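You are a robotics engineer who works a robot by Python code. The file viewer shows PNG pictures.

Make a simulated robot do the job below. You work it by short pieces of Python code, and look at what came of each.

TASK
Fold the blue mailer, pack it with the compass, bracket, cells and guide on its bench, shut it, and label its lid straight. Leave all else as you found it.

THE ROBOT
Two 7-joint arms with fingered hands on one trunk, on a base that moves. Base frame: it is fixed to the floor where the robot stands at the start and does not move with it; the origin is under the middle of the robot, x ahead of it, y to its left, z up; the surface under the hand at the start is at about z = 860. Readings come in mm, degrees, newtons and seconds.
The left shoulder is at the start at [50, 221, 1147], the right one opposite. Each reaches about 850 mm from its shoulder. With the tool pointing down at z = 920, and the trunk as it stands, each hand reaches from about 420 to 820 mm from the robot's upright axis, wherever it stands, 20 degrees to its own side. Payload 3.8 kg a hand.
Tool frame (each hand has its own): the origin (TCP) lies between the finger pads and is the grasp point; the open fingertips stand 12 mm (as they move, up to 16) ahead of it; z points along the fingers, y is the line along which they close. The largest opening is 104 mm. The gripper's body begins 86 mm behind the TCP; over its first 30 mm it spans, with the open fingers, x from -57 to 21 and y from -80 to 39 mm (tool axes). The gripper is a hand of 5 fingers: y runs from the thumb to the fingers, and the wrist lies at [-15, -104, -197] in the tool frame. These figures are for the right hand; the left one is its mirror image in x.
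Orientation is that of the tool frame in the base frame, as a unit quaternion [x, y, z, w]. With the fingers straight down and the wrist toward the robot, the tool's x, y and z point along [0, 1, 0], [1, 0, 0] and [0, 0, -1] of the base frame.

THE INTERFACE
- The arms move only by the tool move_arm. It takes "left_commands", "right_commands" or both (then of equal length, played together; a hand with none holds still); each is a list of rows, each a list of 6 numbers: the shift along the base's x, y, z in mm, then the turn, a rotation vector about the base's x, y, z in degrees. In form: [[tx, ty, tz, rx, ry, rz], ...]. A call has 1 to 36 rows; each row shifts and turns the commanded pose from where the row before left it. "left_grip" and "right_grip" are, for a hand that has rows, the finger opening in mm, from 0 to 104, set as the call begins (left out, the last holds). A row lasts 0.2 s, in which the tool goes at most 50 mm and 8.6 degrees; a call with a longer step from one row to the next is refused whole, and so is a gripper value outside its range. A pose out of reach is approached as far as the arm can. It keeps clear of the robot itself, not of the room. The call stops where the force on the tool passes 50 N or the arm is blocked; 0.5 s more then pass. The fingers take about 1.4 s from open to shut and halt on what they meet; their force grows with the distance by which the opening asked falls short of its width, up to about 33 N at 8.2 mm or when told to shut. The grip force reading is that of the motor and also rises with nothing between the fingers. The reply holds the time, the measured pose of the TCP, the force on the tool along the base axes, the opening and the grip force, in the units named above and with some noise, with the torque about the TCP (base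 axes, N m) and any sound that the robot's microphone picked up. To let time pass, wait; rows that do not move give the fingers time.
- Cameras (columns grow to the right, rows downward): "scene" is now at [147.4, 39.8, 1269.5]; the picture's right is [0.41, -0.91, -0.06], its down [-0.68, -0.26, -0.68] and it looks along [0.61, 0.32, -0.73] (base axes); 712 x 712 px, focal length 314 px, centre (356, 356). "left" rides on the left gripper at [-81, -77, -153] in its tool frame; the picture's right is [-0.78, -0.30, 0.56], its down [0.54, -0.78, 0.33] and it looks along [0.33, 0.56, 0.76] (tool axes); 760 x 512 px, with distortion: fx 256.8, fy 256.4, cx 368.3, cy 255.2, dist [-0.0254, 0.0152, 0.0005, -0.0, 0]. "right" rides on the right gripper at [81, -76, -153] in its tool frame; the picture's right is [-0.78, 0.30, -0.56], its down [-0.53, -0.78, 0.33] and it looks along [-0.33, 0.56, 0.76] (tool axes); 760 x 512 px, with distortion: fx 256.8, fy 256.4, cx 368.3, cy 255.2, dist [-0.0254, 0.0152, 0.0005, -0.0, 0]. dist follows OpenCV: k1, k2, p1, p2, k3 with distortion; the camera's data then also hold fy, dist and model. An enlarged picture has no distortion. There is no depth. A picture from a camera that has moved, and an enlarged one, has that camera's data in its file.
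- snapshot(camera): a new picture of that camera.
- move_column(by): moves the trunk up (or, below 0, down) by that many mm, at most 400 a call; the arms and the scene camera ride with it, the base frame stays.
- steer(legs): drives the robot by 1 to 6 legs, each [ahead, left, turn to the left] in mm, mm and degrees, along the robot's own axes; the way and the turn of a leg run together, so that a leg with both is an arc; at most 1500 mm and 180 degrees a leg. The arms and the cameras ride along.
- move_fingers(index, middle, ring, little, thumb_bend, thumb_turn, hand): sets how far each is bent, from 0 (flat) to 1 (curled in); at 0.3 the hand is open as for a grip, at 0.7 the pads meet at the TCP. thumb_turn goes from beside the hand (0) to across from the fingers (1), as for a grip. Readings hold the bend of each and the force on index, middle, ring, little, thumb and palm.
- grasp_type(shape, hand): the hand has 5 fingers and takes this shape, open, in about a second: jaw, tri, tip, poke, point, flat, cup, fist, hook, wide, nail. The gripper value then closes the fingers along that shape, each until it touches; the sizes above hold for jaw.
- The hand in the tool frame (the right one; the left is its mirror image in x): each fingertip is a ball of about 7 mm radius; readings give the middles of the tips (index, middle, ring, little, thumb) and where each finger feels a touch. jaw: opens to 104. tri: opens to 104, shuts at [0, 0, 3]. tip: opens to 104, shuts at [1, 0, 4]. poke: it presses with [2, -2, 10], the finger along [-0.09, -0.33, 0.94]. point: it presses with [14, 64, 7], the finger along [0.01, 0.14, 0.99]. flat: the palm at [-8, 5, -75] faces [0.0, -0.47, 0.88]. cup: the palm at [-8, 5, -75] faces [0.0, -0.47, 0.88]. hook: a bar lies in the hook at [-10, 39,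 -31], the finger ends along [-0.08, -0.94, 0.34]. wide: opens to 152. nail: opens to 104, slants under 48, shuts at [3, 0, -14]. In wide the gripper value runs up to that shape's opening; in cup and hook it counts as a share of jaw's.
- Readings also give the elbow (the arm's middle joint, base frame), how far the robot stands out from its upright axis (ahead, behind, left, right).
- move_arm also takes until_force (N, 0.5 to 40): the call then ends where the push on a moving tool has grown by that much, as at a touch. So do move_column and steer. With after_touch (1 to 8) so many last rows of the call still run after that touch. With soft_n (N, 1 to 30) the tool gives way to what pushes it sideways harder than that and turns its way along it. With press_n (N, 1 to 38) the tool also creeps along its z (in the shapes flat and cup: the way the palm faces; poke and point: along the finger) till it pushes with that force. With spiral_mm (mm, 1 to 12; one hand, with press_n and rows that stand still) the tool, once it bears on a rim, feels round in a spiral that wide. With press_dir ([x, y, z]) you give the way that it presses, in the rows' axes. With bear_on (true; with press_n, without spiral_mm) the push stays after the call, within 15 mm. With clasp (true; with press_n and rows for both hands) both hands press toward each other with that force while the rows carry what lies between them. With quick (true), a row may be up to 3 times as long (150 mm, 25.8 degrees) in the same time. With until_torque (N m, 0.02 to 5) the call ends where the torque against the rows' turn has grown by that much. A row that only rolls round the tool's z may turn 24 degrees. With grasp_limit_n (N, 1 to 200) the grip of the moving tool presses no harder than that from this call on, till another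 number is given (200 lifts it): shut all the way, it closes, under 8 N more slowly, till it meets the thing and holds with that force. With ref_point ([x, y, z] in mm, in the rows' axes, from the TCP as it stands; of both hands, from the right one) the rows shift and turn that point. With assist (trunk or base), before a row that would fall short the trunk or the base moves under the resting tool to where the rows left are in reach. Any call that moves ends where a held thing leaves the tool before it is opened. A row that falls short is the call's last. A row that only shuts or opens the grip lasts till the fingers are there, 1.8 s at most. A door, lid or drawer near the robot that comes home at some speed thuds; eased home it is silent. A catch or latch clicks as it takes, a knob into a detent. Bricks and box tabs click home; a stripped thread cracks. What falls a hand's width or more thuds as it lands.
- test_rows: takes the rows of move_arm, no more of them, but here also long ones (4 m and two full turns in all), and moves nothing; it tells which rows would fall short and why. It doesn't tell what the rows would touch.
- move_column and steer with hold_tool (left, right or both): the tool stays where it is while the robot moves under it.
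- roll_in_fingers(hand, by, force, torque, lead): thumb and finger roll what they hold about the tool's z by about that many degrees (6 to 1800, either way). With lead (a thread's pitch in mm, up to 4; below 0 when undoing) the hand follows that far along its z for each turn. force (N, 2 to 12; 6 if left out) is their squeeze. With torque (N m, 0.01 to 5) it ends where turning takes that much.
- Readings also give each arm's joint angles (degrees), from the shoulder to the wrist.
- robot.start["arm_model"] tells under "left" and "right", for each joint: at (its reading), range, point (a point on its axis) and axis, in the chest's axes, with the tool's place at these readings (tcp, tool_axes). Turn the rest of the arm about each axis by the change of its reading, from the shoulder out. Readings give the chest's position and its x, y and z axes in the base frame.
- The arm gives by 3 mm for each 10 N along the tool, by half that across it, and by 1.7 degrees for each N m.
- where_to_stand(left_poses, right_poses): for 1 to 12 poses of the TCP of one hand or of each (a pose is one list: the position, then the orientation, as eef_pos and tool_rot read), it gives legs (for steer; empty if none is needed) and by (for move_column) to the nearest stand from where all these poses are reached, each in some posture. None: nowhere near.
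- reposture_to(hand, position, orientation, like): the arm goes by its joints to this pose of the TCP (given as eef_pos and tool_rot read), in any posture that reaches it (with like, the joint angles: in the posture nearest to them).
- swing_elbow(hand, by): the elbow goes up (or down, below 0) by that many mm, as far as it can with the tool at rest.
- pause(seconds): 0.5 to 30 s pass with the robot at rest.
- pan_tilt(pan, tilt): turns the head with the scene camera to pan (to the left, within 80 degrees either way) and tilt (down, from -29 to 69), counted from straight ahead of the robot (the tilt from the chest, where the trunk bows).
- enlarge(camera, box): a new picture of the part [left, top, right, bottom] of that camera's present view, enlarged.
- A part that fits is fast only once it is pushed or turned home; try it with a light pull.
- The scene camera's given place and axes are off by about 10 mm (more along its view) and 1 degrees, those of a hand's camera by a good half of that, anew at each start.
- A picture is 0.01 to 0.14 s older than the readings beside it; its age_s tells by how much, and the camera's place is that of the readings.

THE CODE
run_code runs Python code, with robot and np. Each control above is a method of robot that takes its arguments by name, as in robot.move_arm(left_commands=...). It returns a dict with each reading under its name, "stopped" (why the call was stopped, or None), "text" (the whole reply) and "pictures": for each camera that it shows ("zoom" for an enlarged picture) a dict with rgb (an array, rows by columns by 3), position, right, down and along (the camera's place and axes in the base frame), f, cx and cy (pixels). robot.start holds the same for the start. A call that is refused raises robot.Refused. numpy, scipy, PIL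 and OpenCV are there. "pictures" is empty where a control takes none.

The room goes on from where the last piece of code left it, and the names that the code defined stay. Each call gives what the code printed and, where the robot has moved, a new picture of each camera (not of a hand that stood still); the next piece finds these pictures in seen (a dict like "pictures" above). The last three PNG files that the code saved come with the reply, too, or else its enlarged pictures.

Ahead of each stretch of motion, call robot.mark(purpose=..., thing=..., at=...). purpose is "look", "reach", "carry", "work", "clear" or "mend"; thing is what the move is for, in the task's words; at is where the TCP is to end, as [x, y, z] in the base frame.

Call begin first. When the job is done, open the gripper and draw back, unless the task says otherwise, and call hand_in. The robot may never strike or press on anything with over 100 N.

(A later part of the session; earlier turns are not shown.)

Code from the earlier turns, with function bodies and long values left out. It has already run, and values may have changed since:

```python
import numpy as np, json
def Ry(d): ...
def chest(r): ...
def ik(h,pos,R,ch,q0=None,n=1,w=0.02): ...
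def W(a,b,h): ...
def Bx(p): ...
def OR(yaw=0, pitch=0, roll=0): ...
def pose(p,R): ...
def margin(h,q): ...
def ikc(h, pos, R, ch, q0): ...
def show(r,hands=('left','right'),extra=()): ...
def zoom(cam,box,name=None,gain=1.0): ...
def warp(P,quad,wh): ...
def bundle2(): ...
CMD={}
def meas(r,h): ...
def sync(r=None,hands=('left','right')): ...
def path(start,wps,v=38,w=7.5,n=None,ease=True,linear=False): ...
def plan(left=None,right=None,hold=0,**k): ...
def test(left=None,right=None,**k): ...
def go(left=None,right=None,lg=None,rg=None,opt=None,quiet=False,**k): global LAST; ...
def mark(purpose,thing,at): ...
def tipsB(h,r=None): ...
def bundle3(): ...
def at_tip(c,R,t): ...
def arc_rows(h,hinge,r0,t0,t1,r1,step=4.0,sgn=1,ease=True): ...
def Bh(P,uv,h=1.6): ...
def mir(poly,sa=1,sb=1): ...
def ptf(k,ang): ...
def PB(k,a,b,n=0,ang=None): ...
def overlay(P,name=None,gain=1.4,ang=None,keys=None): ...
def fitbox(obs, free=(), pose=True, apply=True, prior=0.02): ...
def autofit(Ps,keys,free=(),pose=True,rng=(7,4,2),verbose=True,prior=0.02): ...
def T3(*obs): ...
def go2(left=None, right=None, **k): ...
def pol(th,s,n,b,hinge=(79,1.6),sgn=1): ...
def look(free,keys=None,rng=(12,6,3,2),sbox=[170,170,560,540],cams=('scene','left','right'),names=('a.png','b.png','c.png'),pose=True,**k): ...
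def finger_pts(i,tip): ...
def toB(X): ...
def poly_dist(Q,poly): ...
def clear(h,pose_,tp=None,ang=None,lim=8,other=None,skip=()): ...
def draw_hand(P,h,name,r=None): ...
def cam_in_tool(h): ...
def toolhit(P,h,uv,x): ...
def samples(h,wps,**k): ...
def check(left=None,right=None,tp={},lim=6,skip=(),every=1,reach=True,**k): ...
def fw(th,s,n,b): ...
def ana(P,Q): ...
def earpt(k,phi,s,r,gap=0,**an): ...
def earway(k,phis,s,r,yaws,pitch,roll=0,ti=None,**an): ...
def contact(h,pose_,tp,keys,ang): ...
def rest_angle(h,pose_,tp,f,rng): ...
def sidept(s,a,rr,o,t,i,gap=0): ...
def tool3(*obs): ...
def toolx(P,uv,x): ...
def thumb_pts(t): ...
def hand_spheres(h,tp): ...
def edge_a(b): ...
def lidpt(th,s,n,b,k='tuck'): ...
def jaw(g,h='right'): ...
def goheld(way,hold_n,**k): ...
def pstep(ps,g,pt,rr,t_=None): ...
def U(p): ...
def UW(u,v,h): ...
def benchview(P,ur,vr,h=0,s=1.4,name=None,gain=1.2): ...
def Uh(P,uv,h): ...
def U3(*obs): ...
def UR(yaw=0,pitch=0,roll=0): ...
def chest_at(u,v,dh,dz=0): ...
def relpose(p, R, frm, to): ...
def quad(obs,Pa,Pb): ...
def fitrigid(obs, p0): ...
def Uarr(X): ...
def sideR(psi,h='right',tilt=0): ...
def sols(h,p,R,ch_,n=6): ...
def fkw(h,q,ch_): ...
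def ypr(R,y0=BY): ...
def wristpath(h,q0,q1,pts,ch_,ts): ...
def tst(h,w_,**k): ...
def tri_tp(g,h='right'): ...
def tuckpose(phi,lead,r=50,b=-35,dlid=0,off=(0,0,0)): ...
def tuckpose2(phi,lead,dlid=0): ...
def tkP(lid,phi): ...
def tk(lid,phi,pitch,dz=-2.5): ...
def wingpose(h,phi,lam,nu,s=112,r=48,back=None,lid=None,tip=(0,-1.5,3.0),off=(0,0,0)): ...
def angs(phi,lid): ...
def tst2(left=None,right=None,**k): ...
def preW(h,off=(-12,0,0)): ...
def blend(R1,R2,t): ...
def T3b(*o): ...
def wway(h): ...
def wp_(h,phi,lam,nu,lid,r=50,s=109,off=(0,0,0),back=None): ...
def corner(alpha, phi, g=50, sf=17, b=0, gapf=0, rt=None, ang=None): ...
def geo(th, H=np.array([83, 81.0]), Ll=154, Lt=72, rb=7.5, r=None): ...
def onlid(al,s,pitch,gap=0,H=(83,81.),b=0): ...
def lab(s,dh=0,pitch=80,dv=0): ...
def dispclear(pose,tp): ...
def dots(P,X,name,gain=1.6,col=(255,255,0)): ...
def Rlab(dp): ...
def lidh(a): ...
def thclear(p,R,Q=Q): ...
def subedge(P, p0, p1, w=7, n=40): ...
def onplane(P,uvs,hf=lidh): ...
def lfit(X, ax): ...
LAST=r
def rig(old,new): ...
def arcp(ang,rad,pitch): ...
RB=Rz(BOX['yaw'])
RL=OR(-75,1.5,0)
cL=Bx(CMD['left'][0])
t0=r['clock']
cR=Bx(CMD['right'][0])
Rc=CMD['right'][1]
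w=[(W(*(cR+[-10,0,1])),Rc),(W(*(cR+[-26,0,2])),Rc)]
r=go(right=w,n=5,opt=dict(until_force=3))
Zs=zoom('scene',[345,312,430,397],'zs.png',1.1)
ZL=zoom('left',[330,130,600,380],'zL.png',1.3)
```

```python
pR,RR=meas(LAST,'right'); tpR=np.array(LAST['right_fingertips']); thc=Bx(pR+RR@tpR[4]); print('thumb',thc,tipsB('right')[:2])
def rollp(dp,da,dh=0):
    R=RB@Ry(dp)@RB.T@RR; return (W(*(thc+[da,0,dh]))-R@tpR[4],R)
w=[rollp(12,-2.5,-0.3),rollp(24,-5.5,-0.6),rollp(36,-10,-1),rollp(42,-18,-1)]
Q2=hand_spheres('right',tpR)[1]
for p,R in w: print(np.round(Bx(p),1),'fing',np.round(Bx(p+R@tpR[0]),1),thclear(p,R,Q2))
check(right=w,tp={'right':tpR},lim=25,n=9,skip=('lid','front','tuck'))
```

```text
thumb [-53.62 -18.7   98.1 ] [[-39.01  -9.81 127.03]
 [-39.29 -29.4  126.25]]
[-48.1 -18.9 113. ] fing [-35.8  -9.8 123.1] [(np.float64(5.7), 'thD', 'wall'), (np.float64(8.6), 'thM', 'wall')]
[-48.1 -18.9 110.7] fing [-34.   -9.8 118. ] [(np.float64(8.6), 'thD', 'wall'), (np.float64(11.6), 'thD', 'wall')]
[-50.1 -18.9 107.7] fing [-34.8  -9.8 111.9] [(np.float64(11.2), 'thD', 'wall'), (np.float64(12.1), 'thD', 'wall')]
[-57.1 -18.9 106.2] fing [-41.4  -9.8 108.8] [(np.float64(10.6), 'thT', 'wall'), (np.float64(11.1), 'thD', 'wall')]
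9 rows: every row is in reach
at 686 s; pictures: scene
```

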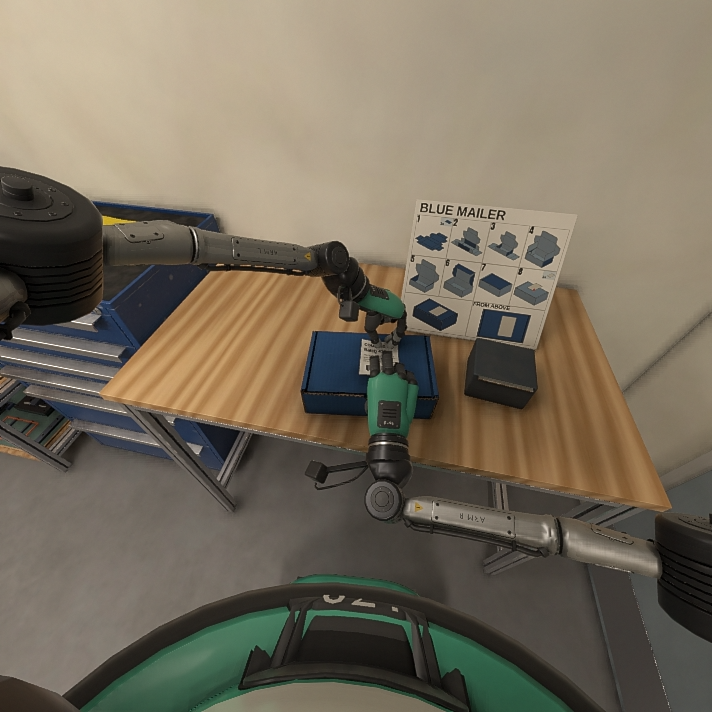

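```python
mark('clear','label',w[-1][0])
r=go(right=w,n=9,opt=dict(until_force=6))
print(r['right_touch'],tipsB('right')[[0,1,4]])
Zs=zoom('scene',[345,312,430,397],'zs.png',1.1)
ZL=zoom('left',[330,130,600,400],'zL.png',1.3)
ZR=zoom('right',[220,180,440,400],'zr.png',1.5)
```

```text
t 688.6 stopped None 
left box [ 44.4 -29.8  92.2] ypr [-75.    1.4   0.2] F [-1.7  0.  14.3] gap 8.3 ff [0.0, 0.0, 0.0, 0.1, 14.4, 0.0] q [93, 18, -119, 67, -47, 33, 133]
right box [-56.6 -17.4 106.6] ypr [-1.1 22.4 -0.3] F [0.4 0.9 0.3] gap 17.6 ff [0.0, 0.0, 0.0, 0.0, 0.0, 0.0] q [40, 31, -74, 118, -12, -83, 76]
  | right joints allow a turn about the tool's z of: [70.0, -270.0]
Traceback (most recent call last):
  File "code318", line 3, in <module>
    print(r['right_touch'],tipsB('right')[[0,1,4]])
          ~^^^^^^^^^^^^^^^
KeyError: 'right_touch'
at 689 s; pictures: scene, right
```

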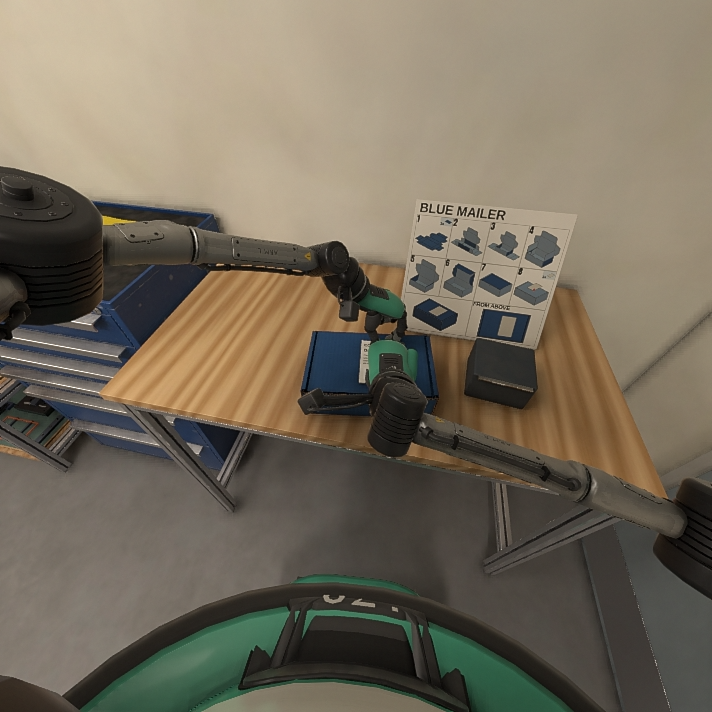

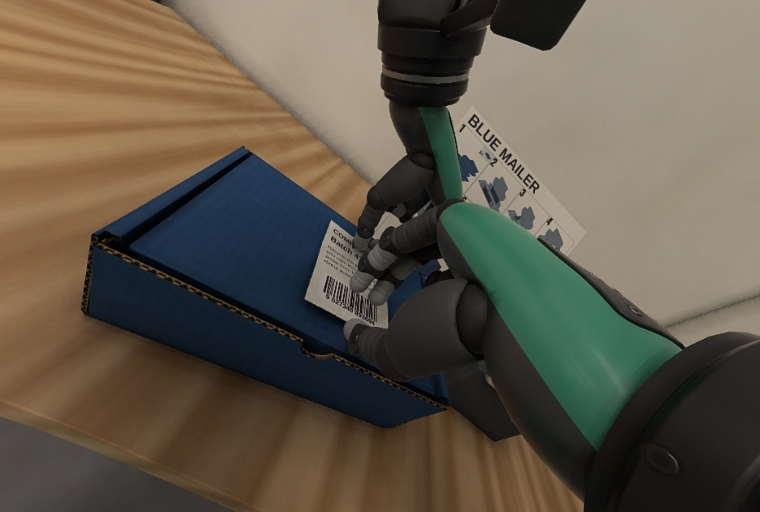

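```python
print(tipsB('right')[[0,1,4]],tipsB('left')[[0,1,4]])
Zs=zoom('scene',[345,312,430,397],'zs.png',1.1)
ZL=zoom('left',[330,130,600,400],'zL.png',1.3)
ZR=zoom('right',[270,200,420,350],'zr.png',1.4)
```

```text
[[-40.94  -8.17 109.14]
 [-41.61 -27.77 108.8 ]
 [-70.66 -16.99  97.9 ]] [[ 39.74 -42.92  88.65]
 [ 56.46 -39.26  88.73]
 [ 41.34 -18.76  89.12]]
at 689 s; pictures: zs.png, zL.png, zr.png
```

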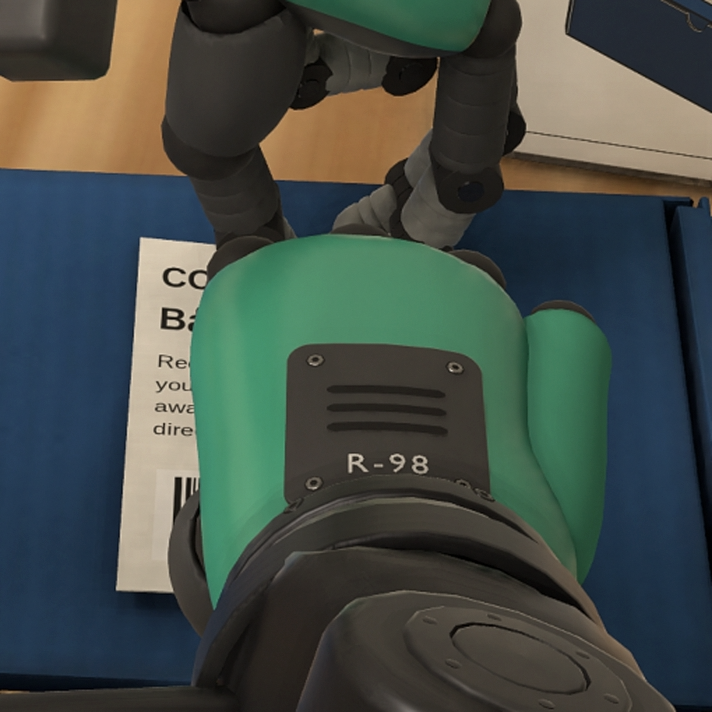

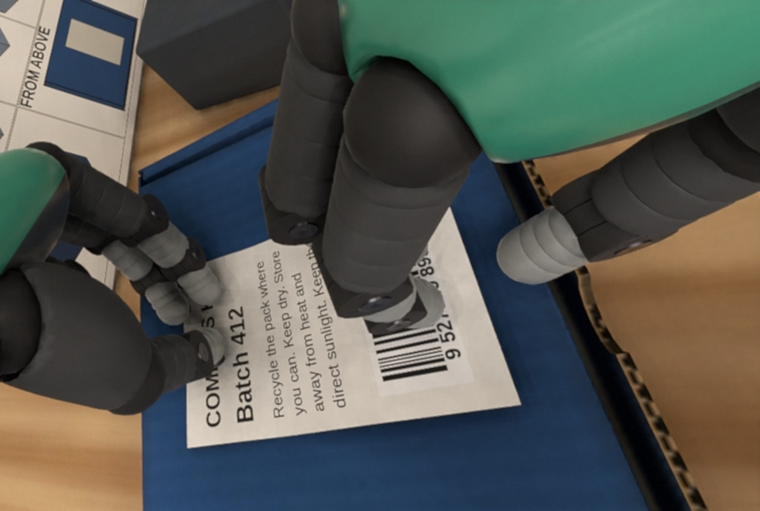

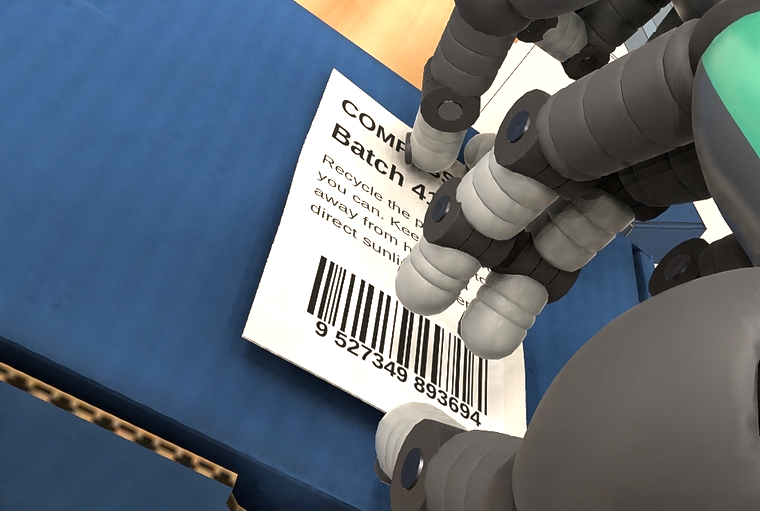

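```python
FLp=T3b((Zs,(139.5,237.5)),(ZL,(187,448)),(ZR,(333,68))); NLp=T3b((Zs,(116.5,591)),(ZL,(521,405)),(ZR,(242,337)))
print(FLp,NLp,T3b((Zs,(139.5,237.5)),(ZL,(187,448)))[0],T3b((Zs,(116.5,591)),(ZL,(521,405)))[0])
print('scene left edge',lfit(onplane(Zs,subedge(Zs,(139,243),(117,585))),0))
print('Lcam left edge',lfit(onplane(ZL,subedge(ZL,(195,447),(512,406))),0),'near',lfit(onplane(ZL,subedge(ZL,(519,398),(456,215))),1),'hinge',lfit(onplane(ZL,subedge(ZL,(142,420),(143.5,508))),1),'crease',lfit(onplane(ZL,subedge(ZL,(560,295),(648,505),w=5)),1))
print('Rcam near',lfit(onplane(ZR,subedge(ZR,(248,340),(378,410))),1),'left',lfit(onplane(ZR,subedge(ZR,(331,75),(245,330))),0))
```

```text
(array([61. , 17.7, 80.7]), array([0.8, 0.9, 0.5])) (array([-53.5,  18.7,  83.4]), array([0.5, 0.6, 0.6])) [67.1 17.6 73.4] [-53.3  18.9  82.3]
scene left edge (array([ 4.5, 18.1]), np.float64(-0.75))
Lcam left edge (array([-7.6, 18.6]), np.float64(-0.02)) near (array([-53.5, -11.8]), np.float64(-0.45)) hinge (array([86.1, 21.7]), np.float64(0.08)) crease (array([-71.,  23.]), np.float64(-0.76))
Rcam near (array([-46.1,  -2.3]), np.float64(0.42)) left (array([-12.1,  16.3]), np.float64(0.62))
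at 689 s; pictures: none, as the robot has not moved
```

```python
sync(LAST,('left',)); cL=Bx(CMD['left'][0]); RLm=CMD['left'][1]
Rf=OR(0,10,0)
w1L=[(W(*(cL+[0,0,16])),RLm),(W(*(cL+[-2,14,42])),RLm)]
w1R=[(W(-57,-8,124),blend(CMD['right'][1],Rf,0.6))]
w2L=[(W(25,110,180),OR(-70,8,0)),(W(-10,230,205),OR(-60,15,0))]
w2R=[(W(-56,-2,130),Rf)]
print(tst2(left=w1L+w2L,right=w1R+w2R))
check(left=w1L+w2L,right=w1R+w2R,tp={'left':tri_tp(40,'left'),'right':np.array(LAST['right_fingertips'])},lim=20,skip=('lid','front','tuck','back','wL','wR'),reach=False)
print(U(w2L[-1][0]),sols('left',*w2L[-1],chest(LAST)))
```

```text
(9, 'OK')
[ 90.5  88.7 205. ] [([71, 76, -76, 103, -61, 43, 133], 39), ([27, 60, -19, 103, 96, -62, -40], 41)]
at 689 s; pictures: scene
```

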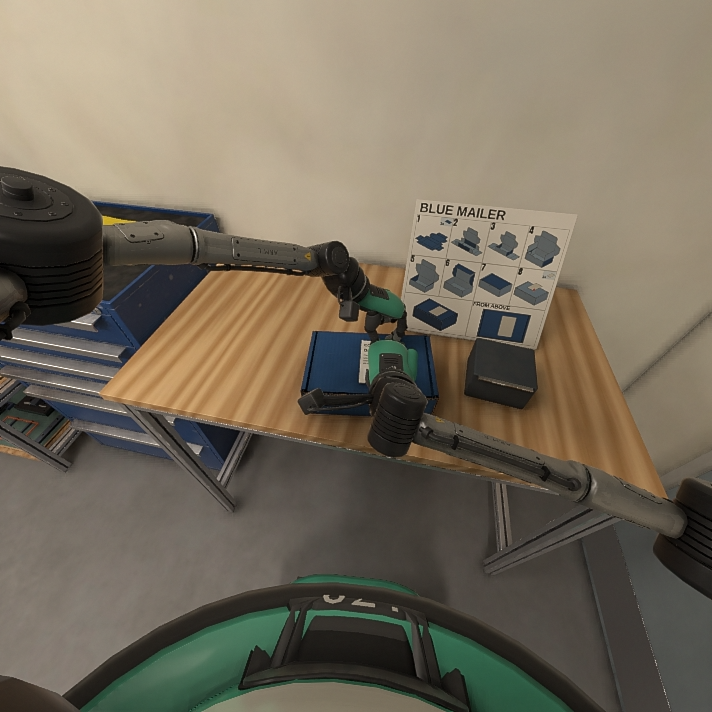

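```python
mark('clear','label',w2L[-1][0])
r=go2(left=w1L,right=w1R,n=3,ease=False,quiet=True); print(r['stopped'])
r=go2(left=w2L,right=w2R,lg=70,n=7)
sync()
mark('reach','label',CMD['right'][0])
r=robot.grasp_type(shape='flat',hand='right'); LAST=r; show(r); print(r['right_fingertips']); print(tipsB('right'))
Zs=zoom('scene',[290,290,460,460],'zs.png',1.3)
ZL=zoom('left',[300,40,620,300],'zL.png',1.4)
ZR=zoom('right',[200,130,520,400],'zr.png',1.4)
```

```text
None
t 692.5 stopped None 
left box [ -7.4 230.6 193.1] ypr [-60.3  15.1   0.2] F [ 0.  -0.5 -0.2] gap 70.8 ff [0.0, 0.0, 0.0, 0.1, 0.1, 0.0] q [105, 74, -118, 103, -46, 35, 122]
right box [-54.3  -1.  128.8] ypr [-0.2 10.1  0.1] F [ 0.3 -0.1 -0.3] gap 17.6 ff [0.0, 0.0, 0.0, 0.0, 0.1, 0.1] q [44, 25, -66, 116, 6, -90, 67]
  | left joints allow a turn about the tool's z of: [320.0, -10.0]
  | right joints allow a turn about the tool's z of: [40.0, -240.0]
t 693.4 stopped None 
left box [ -7.4 230.6 193.1] ypr [-60.5  15.    0.1] F [ 0.2 -0.4  0.2] gap 70.8 ff [0.0, 0.1, 0.0, 0.0, 0.0, 0.0] q [105, 74, -118, 103, -46, 35, 122]
right box [-54.2  -1.1 128.6] ypr [-0.2 10.1  0.1] F [-0.1  0.1  0.5] gap 95.9 ff [0.0, 0.1, 0.0, 0.0, 0.1, 0.1] q [44, 25, -66, 116, 6, -90, 67]
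[[12.4, 94.5, -22.0], [-10.1, 102.0, -14.6], [-32.4, 92.1, -17.8], [-56.9, 66.2, -27.2], [45.2, 54.0, -46.6]]
[[ 35.06  10.87 166.79]
 [ 43.65 -11.66 160.79]
 [ 33.26 -33.92 162.18]
 [  6.02 -58.32 166.88]
 [ -8.99  43.82 183.97]]
at 693 s; pictures: scene, right, left, zs.png, zL.png, zr.png
```

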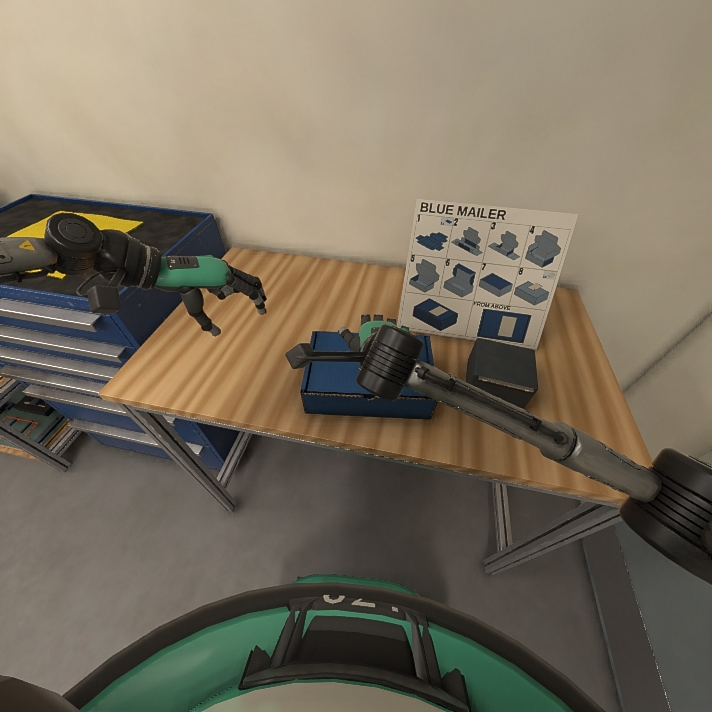

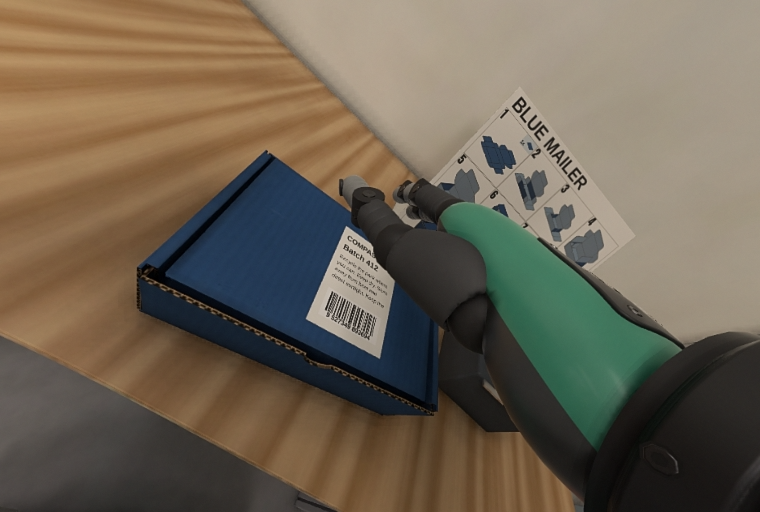

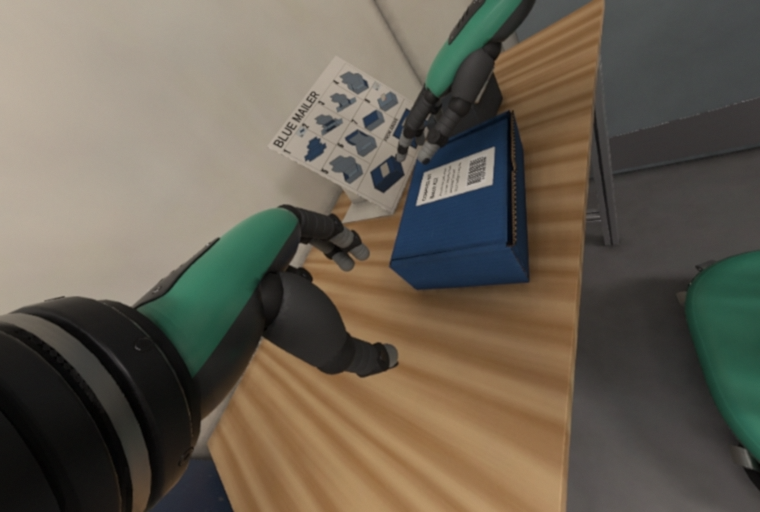

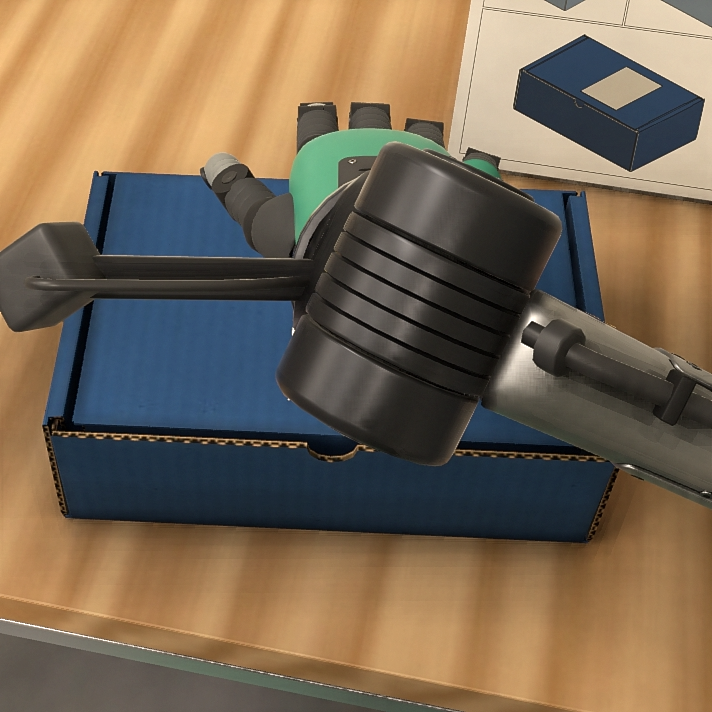

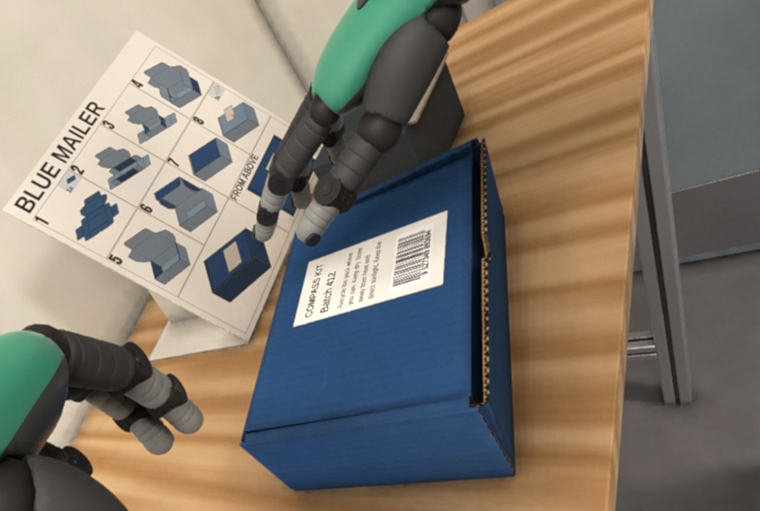

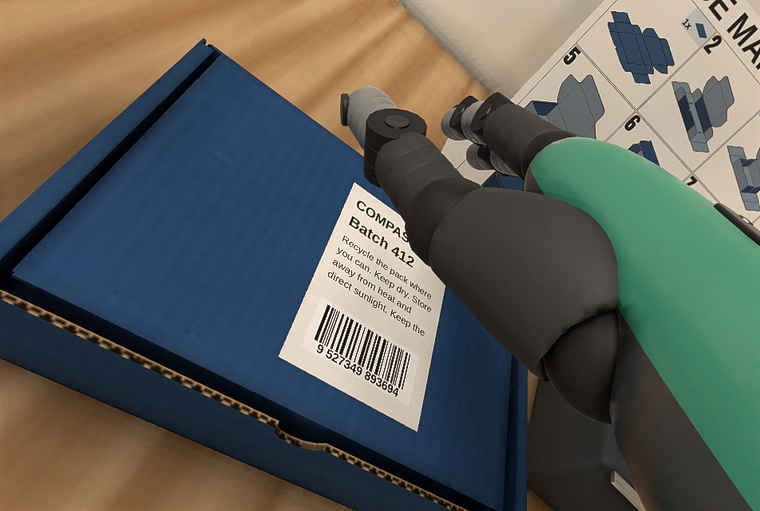

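```python
tpF=np.array(LAST['right_fingertips']); Rd=OR(0,16,-3.5)
def dab(a,b,dz): return (W(a,b,lidh(a)+1.0+7+dz)-Rd@tpF[1],Rd)
for a,b in [(59,-16),(27,-9.5),(-6,-9.5),(-39,-9.5)]:
    p,R=dab(a,b,0); print(np.round(Bx(p)),np.round(toB(p+tpF@R.T),1).tolist())
wall=[dab(57,-15,30),dab(59,-16,5),dab(59,-16,-6),dab(43,-12,10),dab(27,-9.5,-6),dab(10,-9.5,10),dab(-6,-9.5,-6),dab(-22,-9.5,10),dab(-39,-9.5,-6),dab(-45,-15,40)]
print(tst2(right=wall))
for a in (59,27,-6,-39):
    p,R=dab(a,-9.5,-5); print(a,thclear(p,R,hand_spheres('right',tpF)[1])[:2],[ (n,round(Bx(p+R@q)[2]-r_)) for n,q,r_ in zip(*hand_spheres('right',tpF)) if n=='thB'])
```

```text
[-35.  -7.  44.] [[50.1, 6.9, 90.6], [59.0, -16.0, 86.9], [48.2, -38.1, 88.5], [20.3, -61.9, 91.8], [5.0, 41.2, 101.1]]
[-67.  -0.  43.] [[18.1, 13.4, 89.8], [27.0, -9.5, 86.1], [16.2, -31.6, 87.7], [-11.7, -55.4, 91.0], [-27.0, 47.7, 100.3]]
[-100.   -0.   42.] [[-14.9, 13.4, 88.9], [-6.0, -9.5, 85.2], [-16.8, -31.6, 86.8], [-44.7, -55.4, 90.2], [-60.0, 47.7, 99.4]]
[-133.   -0.   42.] [[-47.9, 13.4, 88.1], [-39.0, -9.5, 84.3], [-49.8, -31.6, 86.0], [-77.7, -55.4, 89.3], [-93.0, 47.7, 98.6]]
(9, 'OK')
59 [(np.float64(-4.2), 'midT', 'lid'), (np.float64(-2.3), 'ringT', 'lid')] [('thB', 103), ('thB', 95), ('thB', 89), ('thB', 86)]
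27 [(np.float64(-4.2), 'midT', 'lid'), (np.float64(-2.3), 'ringT', 'lid')] [('thB', 102), ('thB', 94), ('thB', 88), ('thB', 85)]
-6 [(np.float64(-4.2), 'midT', 'lid'), (np.float64(-2.3), 'ringT', 'lid')] [('thB', 101), ('thB', 93), ('thB', 87), ('thB', 84)]
-39 [(np.float64(-4.2), 'midT', 'lid'), (np.float64(-2.5), 'litT', 'wall')] [('thB', 100), ('thB', 92), ('thB', 86), ('thB', 83)]
at 693 s; pictures: scene
```

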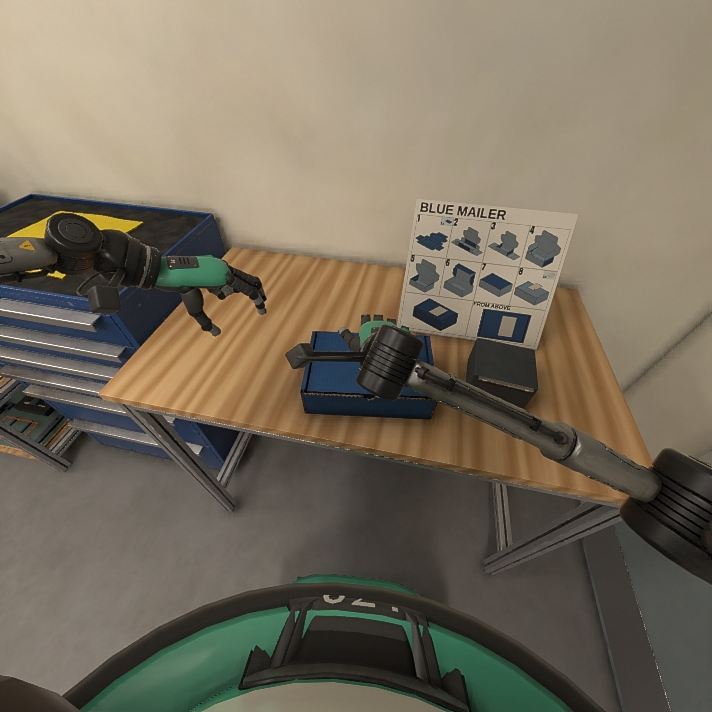

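```python
mark('work','label',dab(56,-15,0)[0])
r=go(right=[dab(54,-14,30),dab(56,-15,5)],n=4,quiet=True); print(r['stopped'],r['right_finger forces'])
r=go(right=[dab(56,-15,-14)],n=5,ease=False,opt=dict(until_force=12))
print(tipsB('right'),r.get('right_touch'),Bx(r['right_eef_pos'])-Bx(dab(56,-15,0)[0]))
ZL=zoom('left',[390,100,540,230],'zL.png',1.4)
ZR=zoom('right',[250,130,500,350],'zr.png',1.4)
```

```text
None [0.1, 0.0, 0.1, 0.1, 0.0, 0.0]
t 696.3 stopped None 
left box [ -8.4 230.2 192.2] ypr [-60.5  15.    0.1] F [-0.7 -0.  -0.8] gap 70.8 ff [0.0, 0.1, 0.0, 0.0, 0.0, 0.0] q [105, 74, -118, 103, -46, 35, 122]
right box [-40.2  -6.3  33.8] ypr [ 0.1 16.4 -3.7] F [-1.9 -0.9  3.8] gap 0.0 ff [1.2, 1.3, 1.4, 0.0, 0.0, 0.0] q [39, 24, -75, 104, -10, -77, 75]
  | right joints allow a turn about the tool's z of: [80.0, -240.0]
[[ 46.54   6.58  85.8 ]
 [ 57.12 -16.07  86.87]
 [ 45.44 -37.13  85.25]
 [ 20.73 -58.48  93.17]
 [  2.53  35.57  92.72]] [[11.8, 96.3, -20.6], [-11.7, 105.8, -15.7], [-32.9, 96.3, -18.8], None, None] [ -2.3   -0.45 -10.29]
at 696 s; pictures: scene, right, zL.png, zr.png
```

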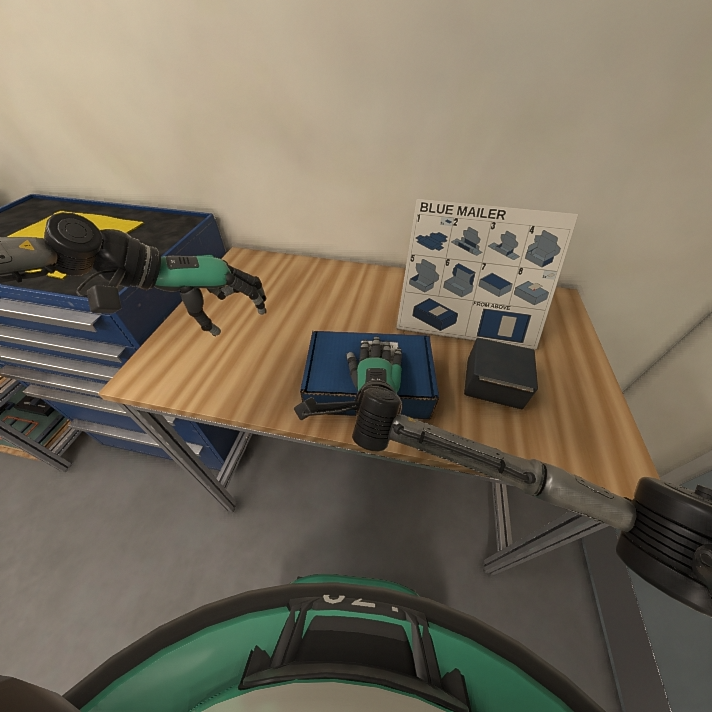

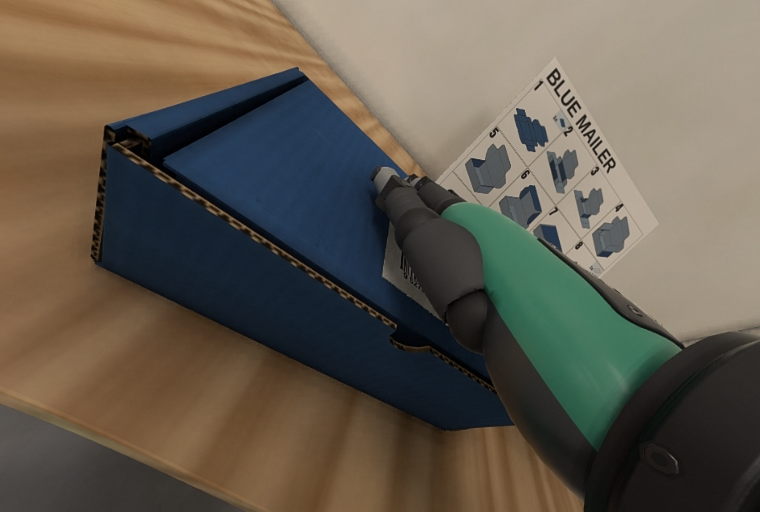

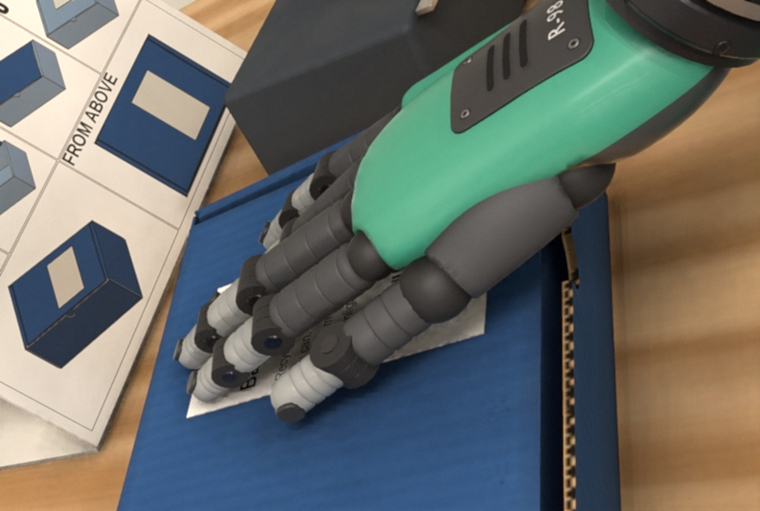

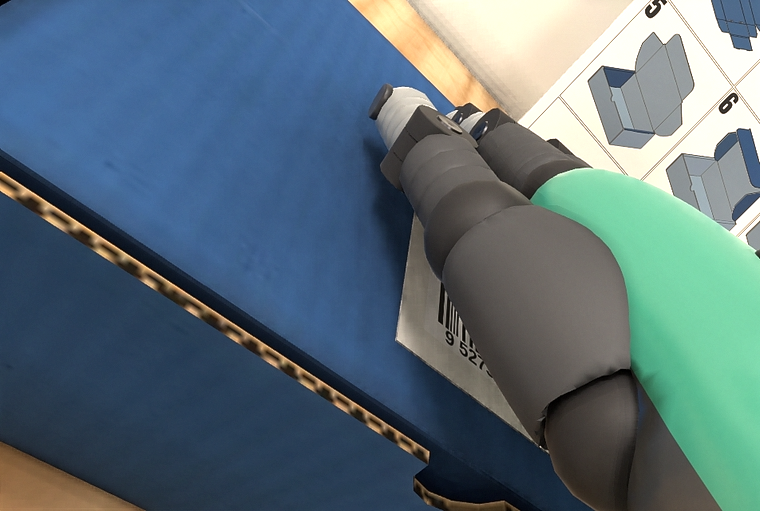

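```python
r=go(right=[CMD['right']],n=1,hold=2,opt=dict(grasp_limit_n=200))
print(tipsB('right'),r.get('right_touch'),Bx(r['right_eef_pos'])-Bx(dab(56,-15,0)[0]),r['right_bend'])
```

```text
t 697.5 stopped None 
left box [ -7.7 230.2 191.8] ypr [-60.5  15.    0.1] F [-0.   0.2  0.1] gap 70.8 ff [0.0, 0.0, 0.0, 0.1, 0.0, 0.0] q [105, 74, -118, 102, -46, 35, 122]
right box [-39.8  -5.2  33.7] ypr [-0.1 17.  -3.4] F [ 2.2 -0.5  6.5] gap 96.2 ff [1.5, 4.9, 0.0, 0.0, 0.0, 0.1] q [39, 24, -75, 104, -11, -77, 76]
  | right joints allow a turn about the tool's z of: [80.0, -240.0]
[[ 44.62   7.77  83.93]
 [ 55.9  -14.12  83.19]
 [ 46.51 -36.06  87.14]
 [ 20.41 -57.86  93.42]
 [  1.71  38.2   92.38]] [[12.1, 94.2, -18.3], [-10.1, 104.7, -13.7], None, None, None] [ -1.94   0.57 -10.39] [0.01, 0.0, 0.0, 0.0, 0.7, 0.0]
at 698 s; pictures: scene, right
```

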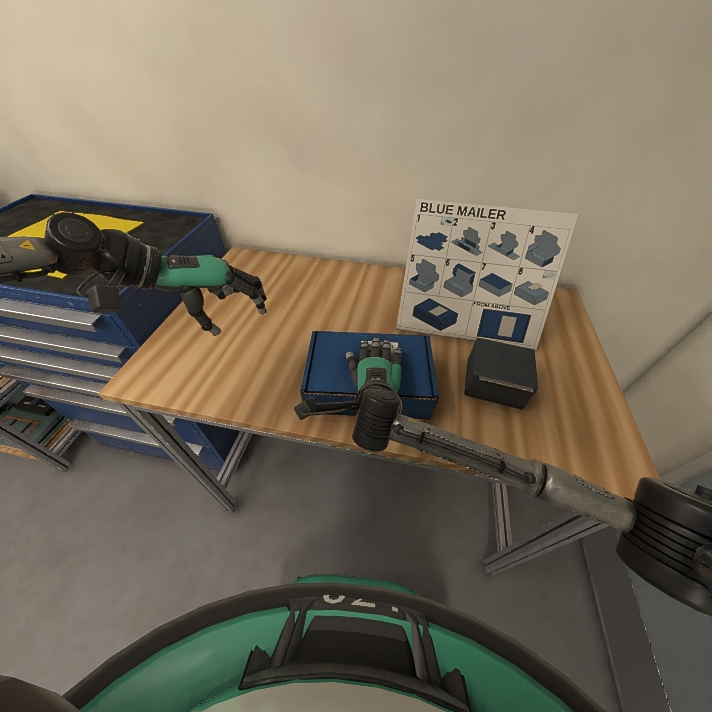

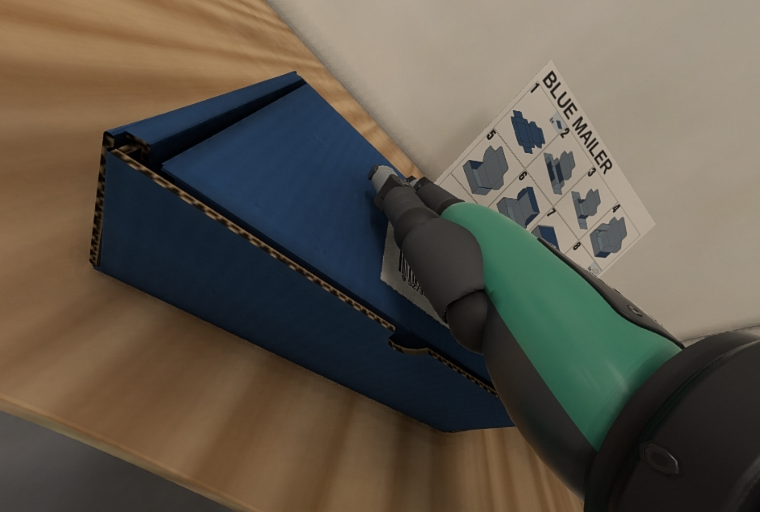

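```python
tpF2=np.array(LAST['right_fingertips']); print(tpF2,tpF)
pR,RR=meas(LAST,'right'); print(Bx(pR),Bx(CMD['right'][0]))
for pit,rol in [(17,-3.4),(17,0),(20,0),(20,2),(14,0),(22,3)]:
    R=OR(0,pit,rol); X=(tpF2@R.T)@RB; print(pit,rol,np.round(X[:,2]-X[1,2]-(X[:,0]-X[1,0])*0.026,1))
```

```text
[[ 11.7  95.4 -24.1]
 [ -9.9 106.  -18.8]
 [-32.2  98.2 -24. ]
 [-54.8  75.1 -36.3]
 [ 40.8  56.8 -46.5]] [[ 12.4  94.5 -22. ]
 [-10.1 102.  -14.6]
 [-32.4  92.1 -17.8]
 [-56.9  66.2 -27.2]
 [ 45.2  54.  -46.6]]
[-39.81  -5.24  33.7 ] [-37.86  -5.81  30.09]
17 -3.4 [ 1.   0.   4.2 11.1 10.6]
17 0 [ 2.3  0.   2.9  8.6 13.5]
20 0 [ 1.7  0.   2.5  6.8 10.7]
20 2 [ 2.4  0.   1.7  5.3 12.3]
14 0 [ 2.9  0.   3.4 10.4 16.4]
22 3 [ 2.3  0.   1.   3.3 11.2]
at 698 s; pictures: none, as the robot has not moved
```

```python
r=robot.move_fingers(hand='right',index=0.04,middle=0.03,ring=0.06,little=0.12); LAST=r; show(r)
print(tipsB('right'),r.get('right_touch'),r['right_bend'],r['right_fingertips'])
ZL=zoom('left',[390,100,540,230],'zL.png',1.4)
```

```text
t 698.9 stopped None 
left box [ -8.  230.1 191.9] ypr [-60.5  15.    0.1] F [-0.4  0.4 -0.3] gap 70.8 ff [0.1, 0.0, 0.0, 0.1, 0.1, 0.1] q [105, 74, -118, 102, -46, 35, 122]
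right box [-36.8  -5.6  37.7] ypr [ 0.1 17.5 -3.4] F [0.7 0.  9.3] gap 38.8 ff [3.0, 0.4, 5.6, 0.0, 0.1, 0.0] q [39, 24, -75, 104, -11, -77, 76]
[[ 46.39   7.17  85.09]
 [ 57.35 -14.51  87.37]
 [ 45.31 -35.52  84.46]
 [ 19.04 -55.49  88.76]
 [  4.08  37.97  96.72]] [[11.5, 91.5, -15.8], None, [-30.7, 89.8, -13.6], None, None] [0.01, 0.0, 0.06, 0.13, 0.7, 0.0] [[11.4, 93.6, -20.9], [-10.2, 104.7, -18.5], [-31.2, 92.3, -18.1], [-51.8, 68.5, -28.9], [40.8, 56.8, -46.5]]
at 699 s; pictures: scene, right, zL.png
```

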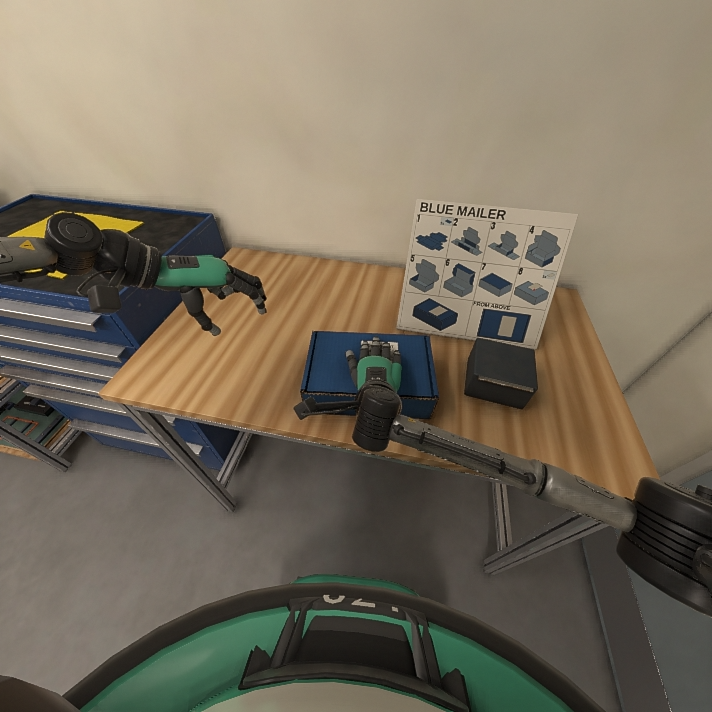

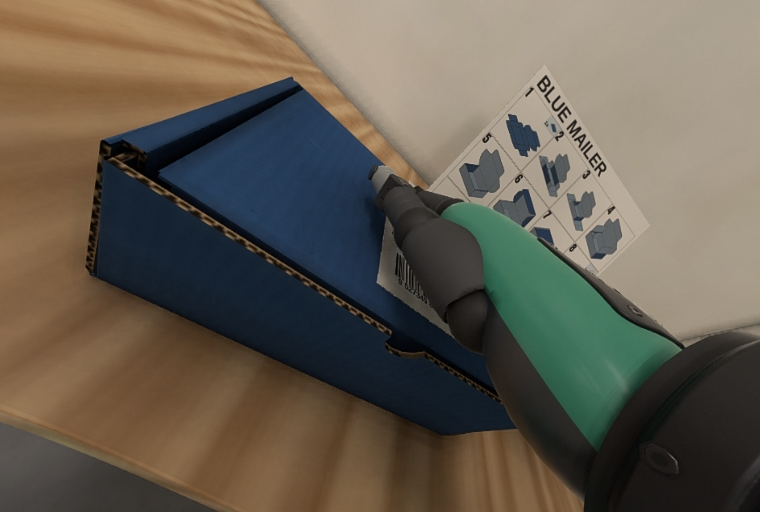

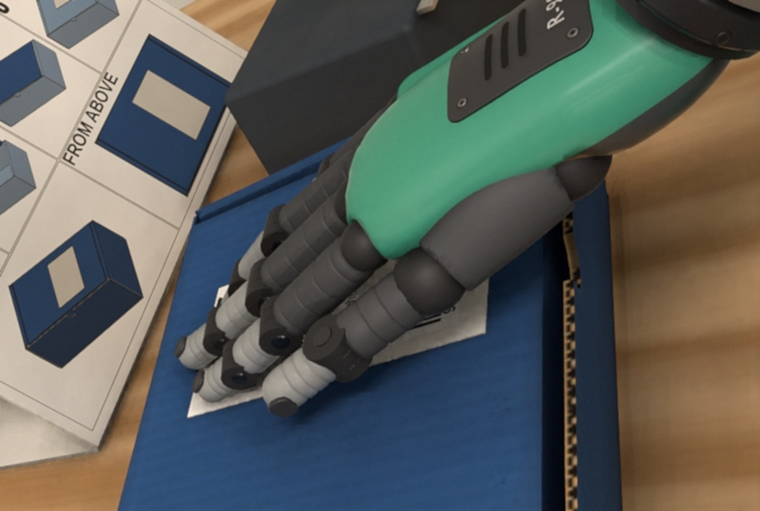

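```python
c0=Bx(CMD['right'][0]); Rc=CMD['right'][1]; m0=np.array([57.3,-14.5])
def dp_(a,b,dz): return (W(c0[0]+a-m0[0],c0[1]+b-m0[1],c0[2]+0.026*(a-m0[0])+dz),Rc)
cur=m0.copy()
for a,b in [(29,-27),(-2,-14),(-36,-29),(-36,-11)]:
    w=[dp_(cur[0]+(a-cur[0])*0.05,cur[1]+(b-cur[1])*0.05,14),dp_((a+cur[0])/2,(b+cur[1])/2,19),dp_(a-(a-cur[0])*0.03,b-(b-cur[1])*0.03,13),dp_(a,b,-6)]
    mark('work','label',w[-1][0]+[0,0,12])
    r=go2(right=w,n=7,quiet=True); cur=np.array([a,b],float)
    print(r['clock'],r['stopped'],np.round(RB.T@np.array(r['right_ft_force']),1),r['right_finger forces'],np.round(tipsB('right')[:4]).tolist())
    if r['stopped'] or r['right_ft_force'][2]>25: break
ZL=zoom('left',[390,80,570,230],'zL.png',1.4)
Zs=zoom('scene',[290,300,460,470],'zs.png',1.3)
```

```text
700.9 None [-0.4  0.1 15. ] [6.5, 0.1, 8.2, 0.0, 0.0, 0.0] [[17.0, -7.0, 82.0], [30.0, -27.0, 92.0], [16.0, -49.0, 82.0], [-11.0, -69.0, 85.0]]
702.8 None [ 0.3 -1.4 14.5] [3.2, 3.6, 7.5, 0.0, 0.0, 0.1] [[-12.0, 9.0, 81.0], [-2.0, -14.0, 82.0], [-13.0, -35.0, 81.0], [-40.0, -55.0, 82.0]]
704.8 None [ 1.6  1.4 15.4] [6.6, 5.9, 3.4, 0.0, 0.0, 0.0] [[-45.0, -6.0, 81.0], [-35.0, -28.0, 83.0], [-47.0, -50.0, 83.0], [-73.0, -69.0, 83.0]]
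706.7 None [ 2.6 -2.2 17.3] [4.8, 6.4, 6.1, 0.0, 0.0, 0.0] [[-48.0, 10.0, 81.0], [-38.0, -12.0, 82.0], [-49.0, -32.0, 81.0], [-74.0, -53.0, 85.0]]
at 707 s; pictures: scene, right, zL.png, zs.png
```

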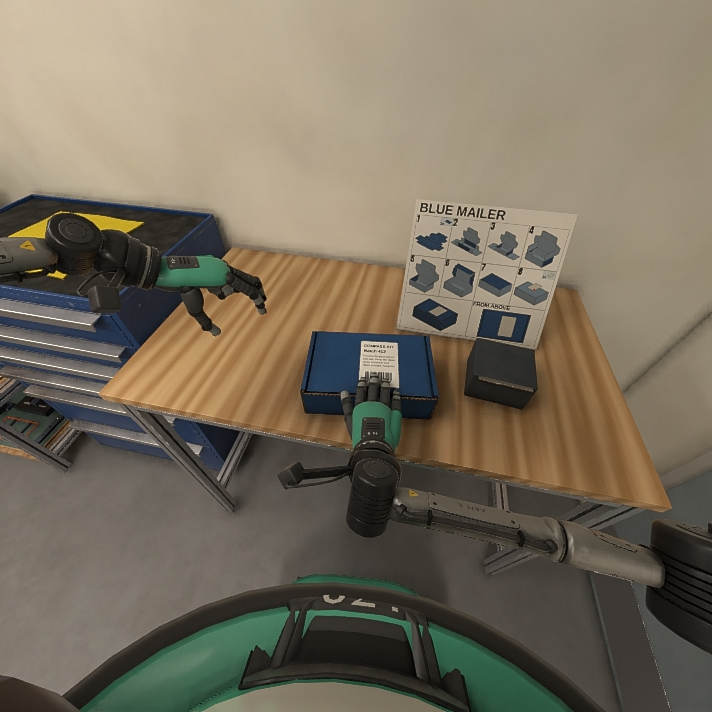

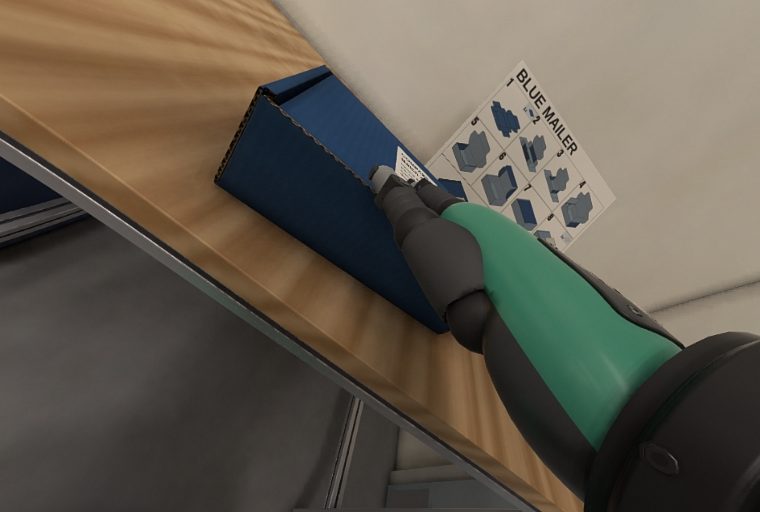

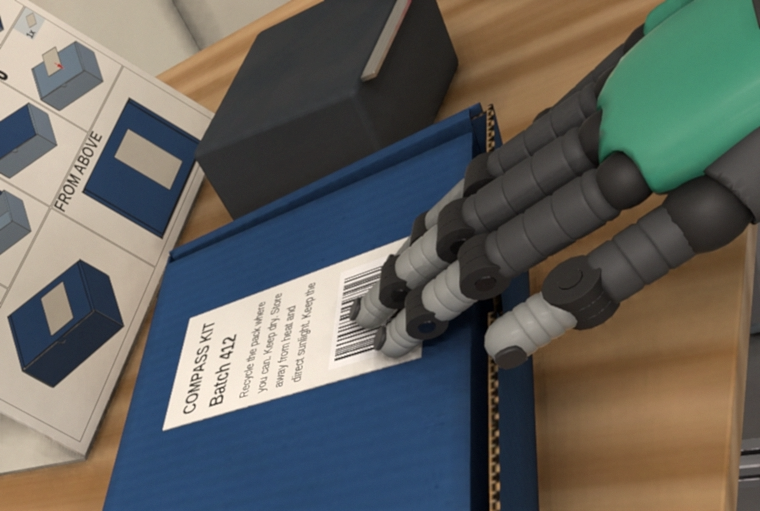

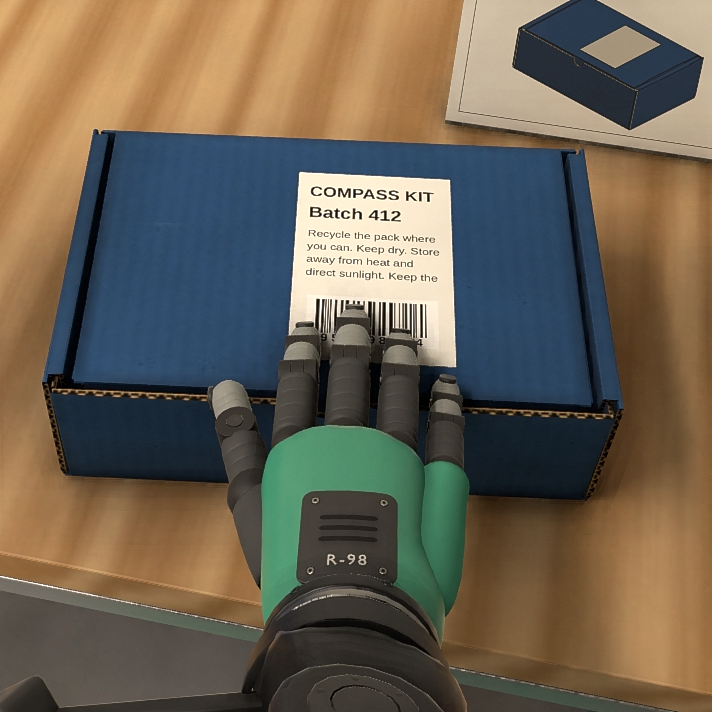

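```python
c=Bx(CMD['right'][0]); Rc=CMD['right'][1]
w1=[(W(*(c+[0,0,22])),Rc),(W(*(c+[-3,-6,55])),Rc)]
w2=[(W(-150,-90,135),OR(5,20,0)),(W(-150,-215,160),OR(12,25,0))]
print(tst2(right=w1+w2))
```

```text
(9, 'right hand would fall short: row 5, 6, 7, 8, 9 (row 5: joint 4 at its end (1 is at the shoulder); short by 11.0 mm and 1.0 degrees; the last pose is in reach with the trunk moved by 50.0 mm; with assist the robot looks for a place from which the rows are in reach)')
at 707 s; pictures: scene
```

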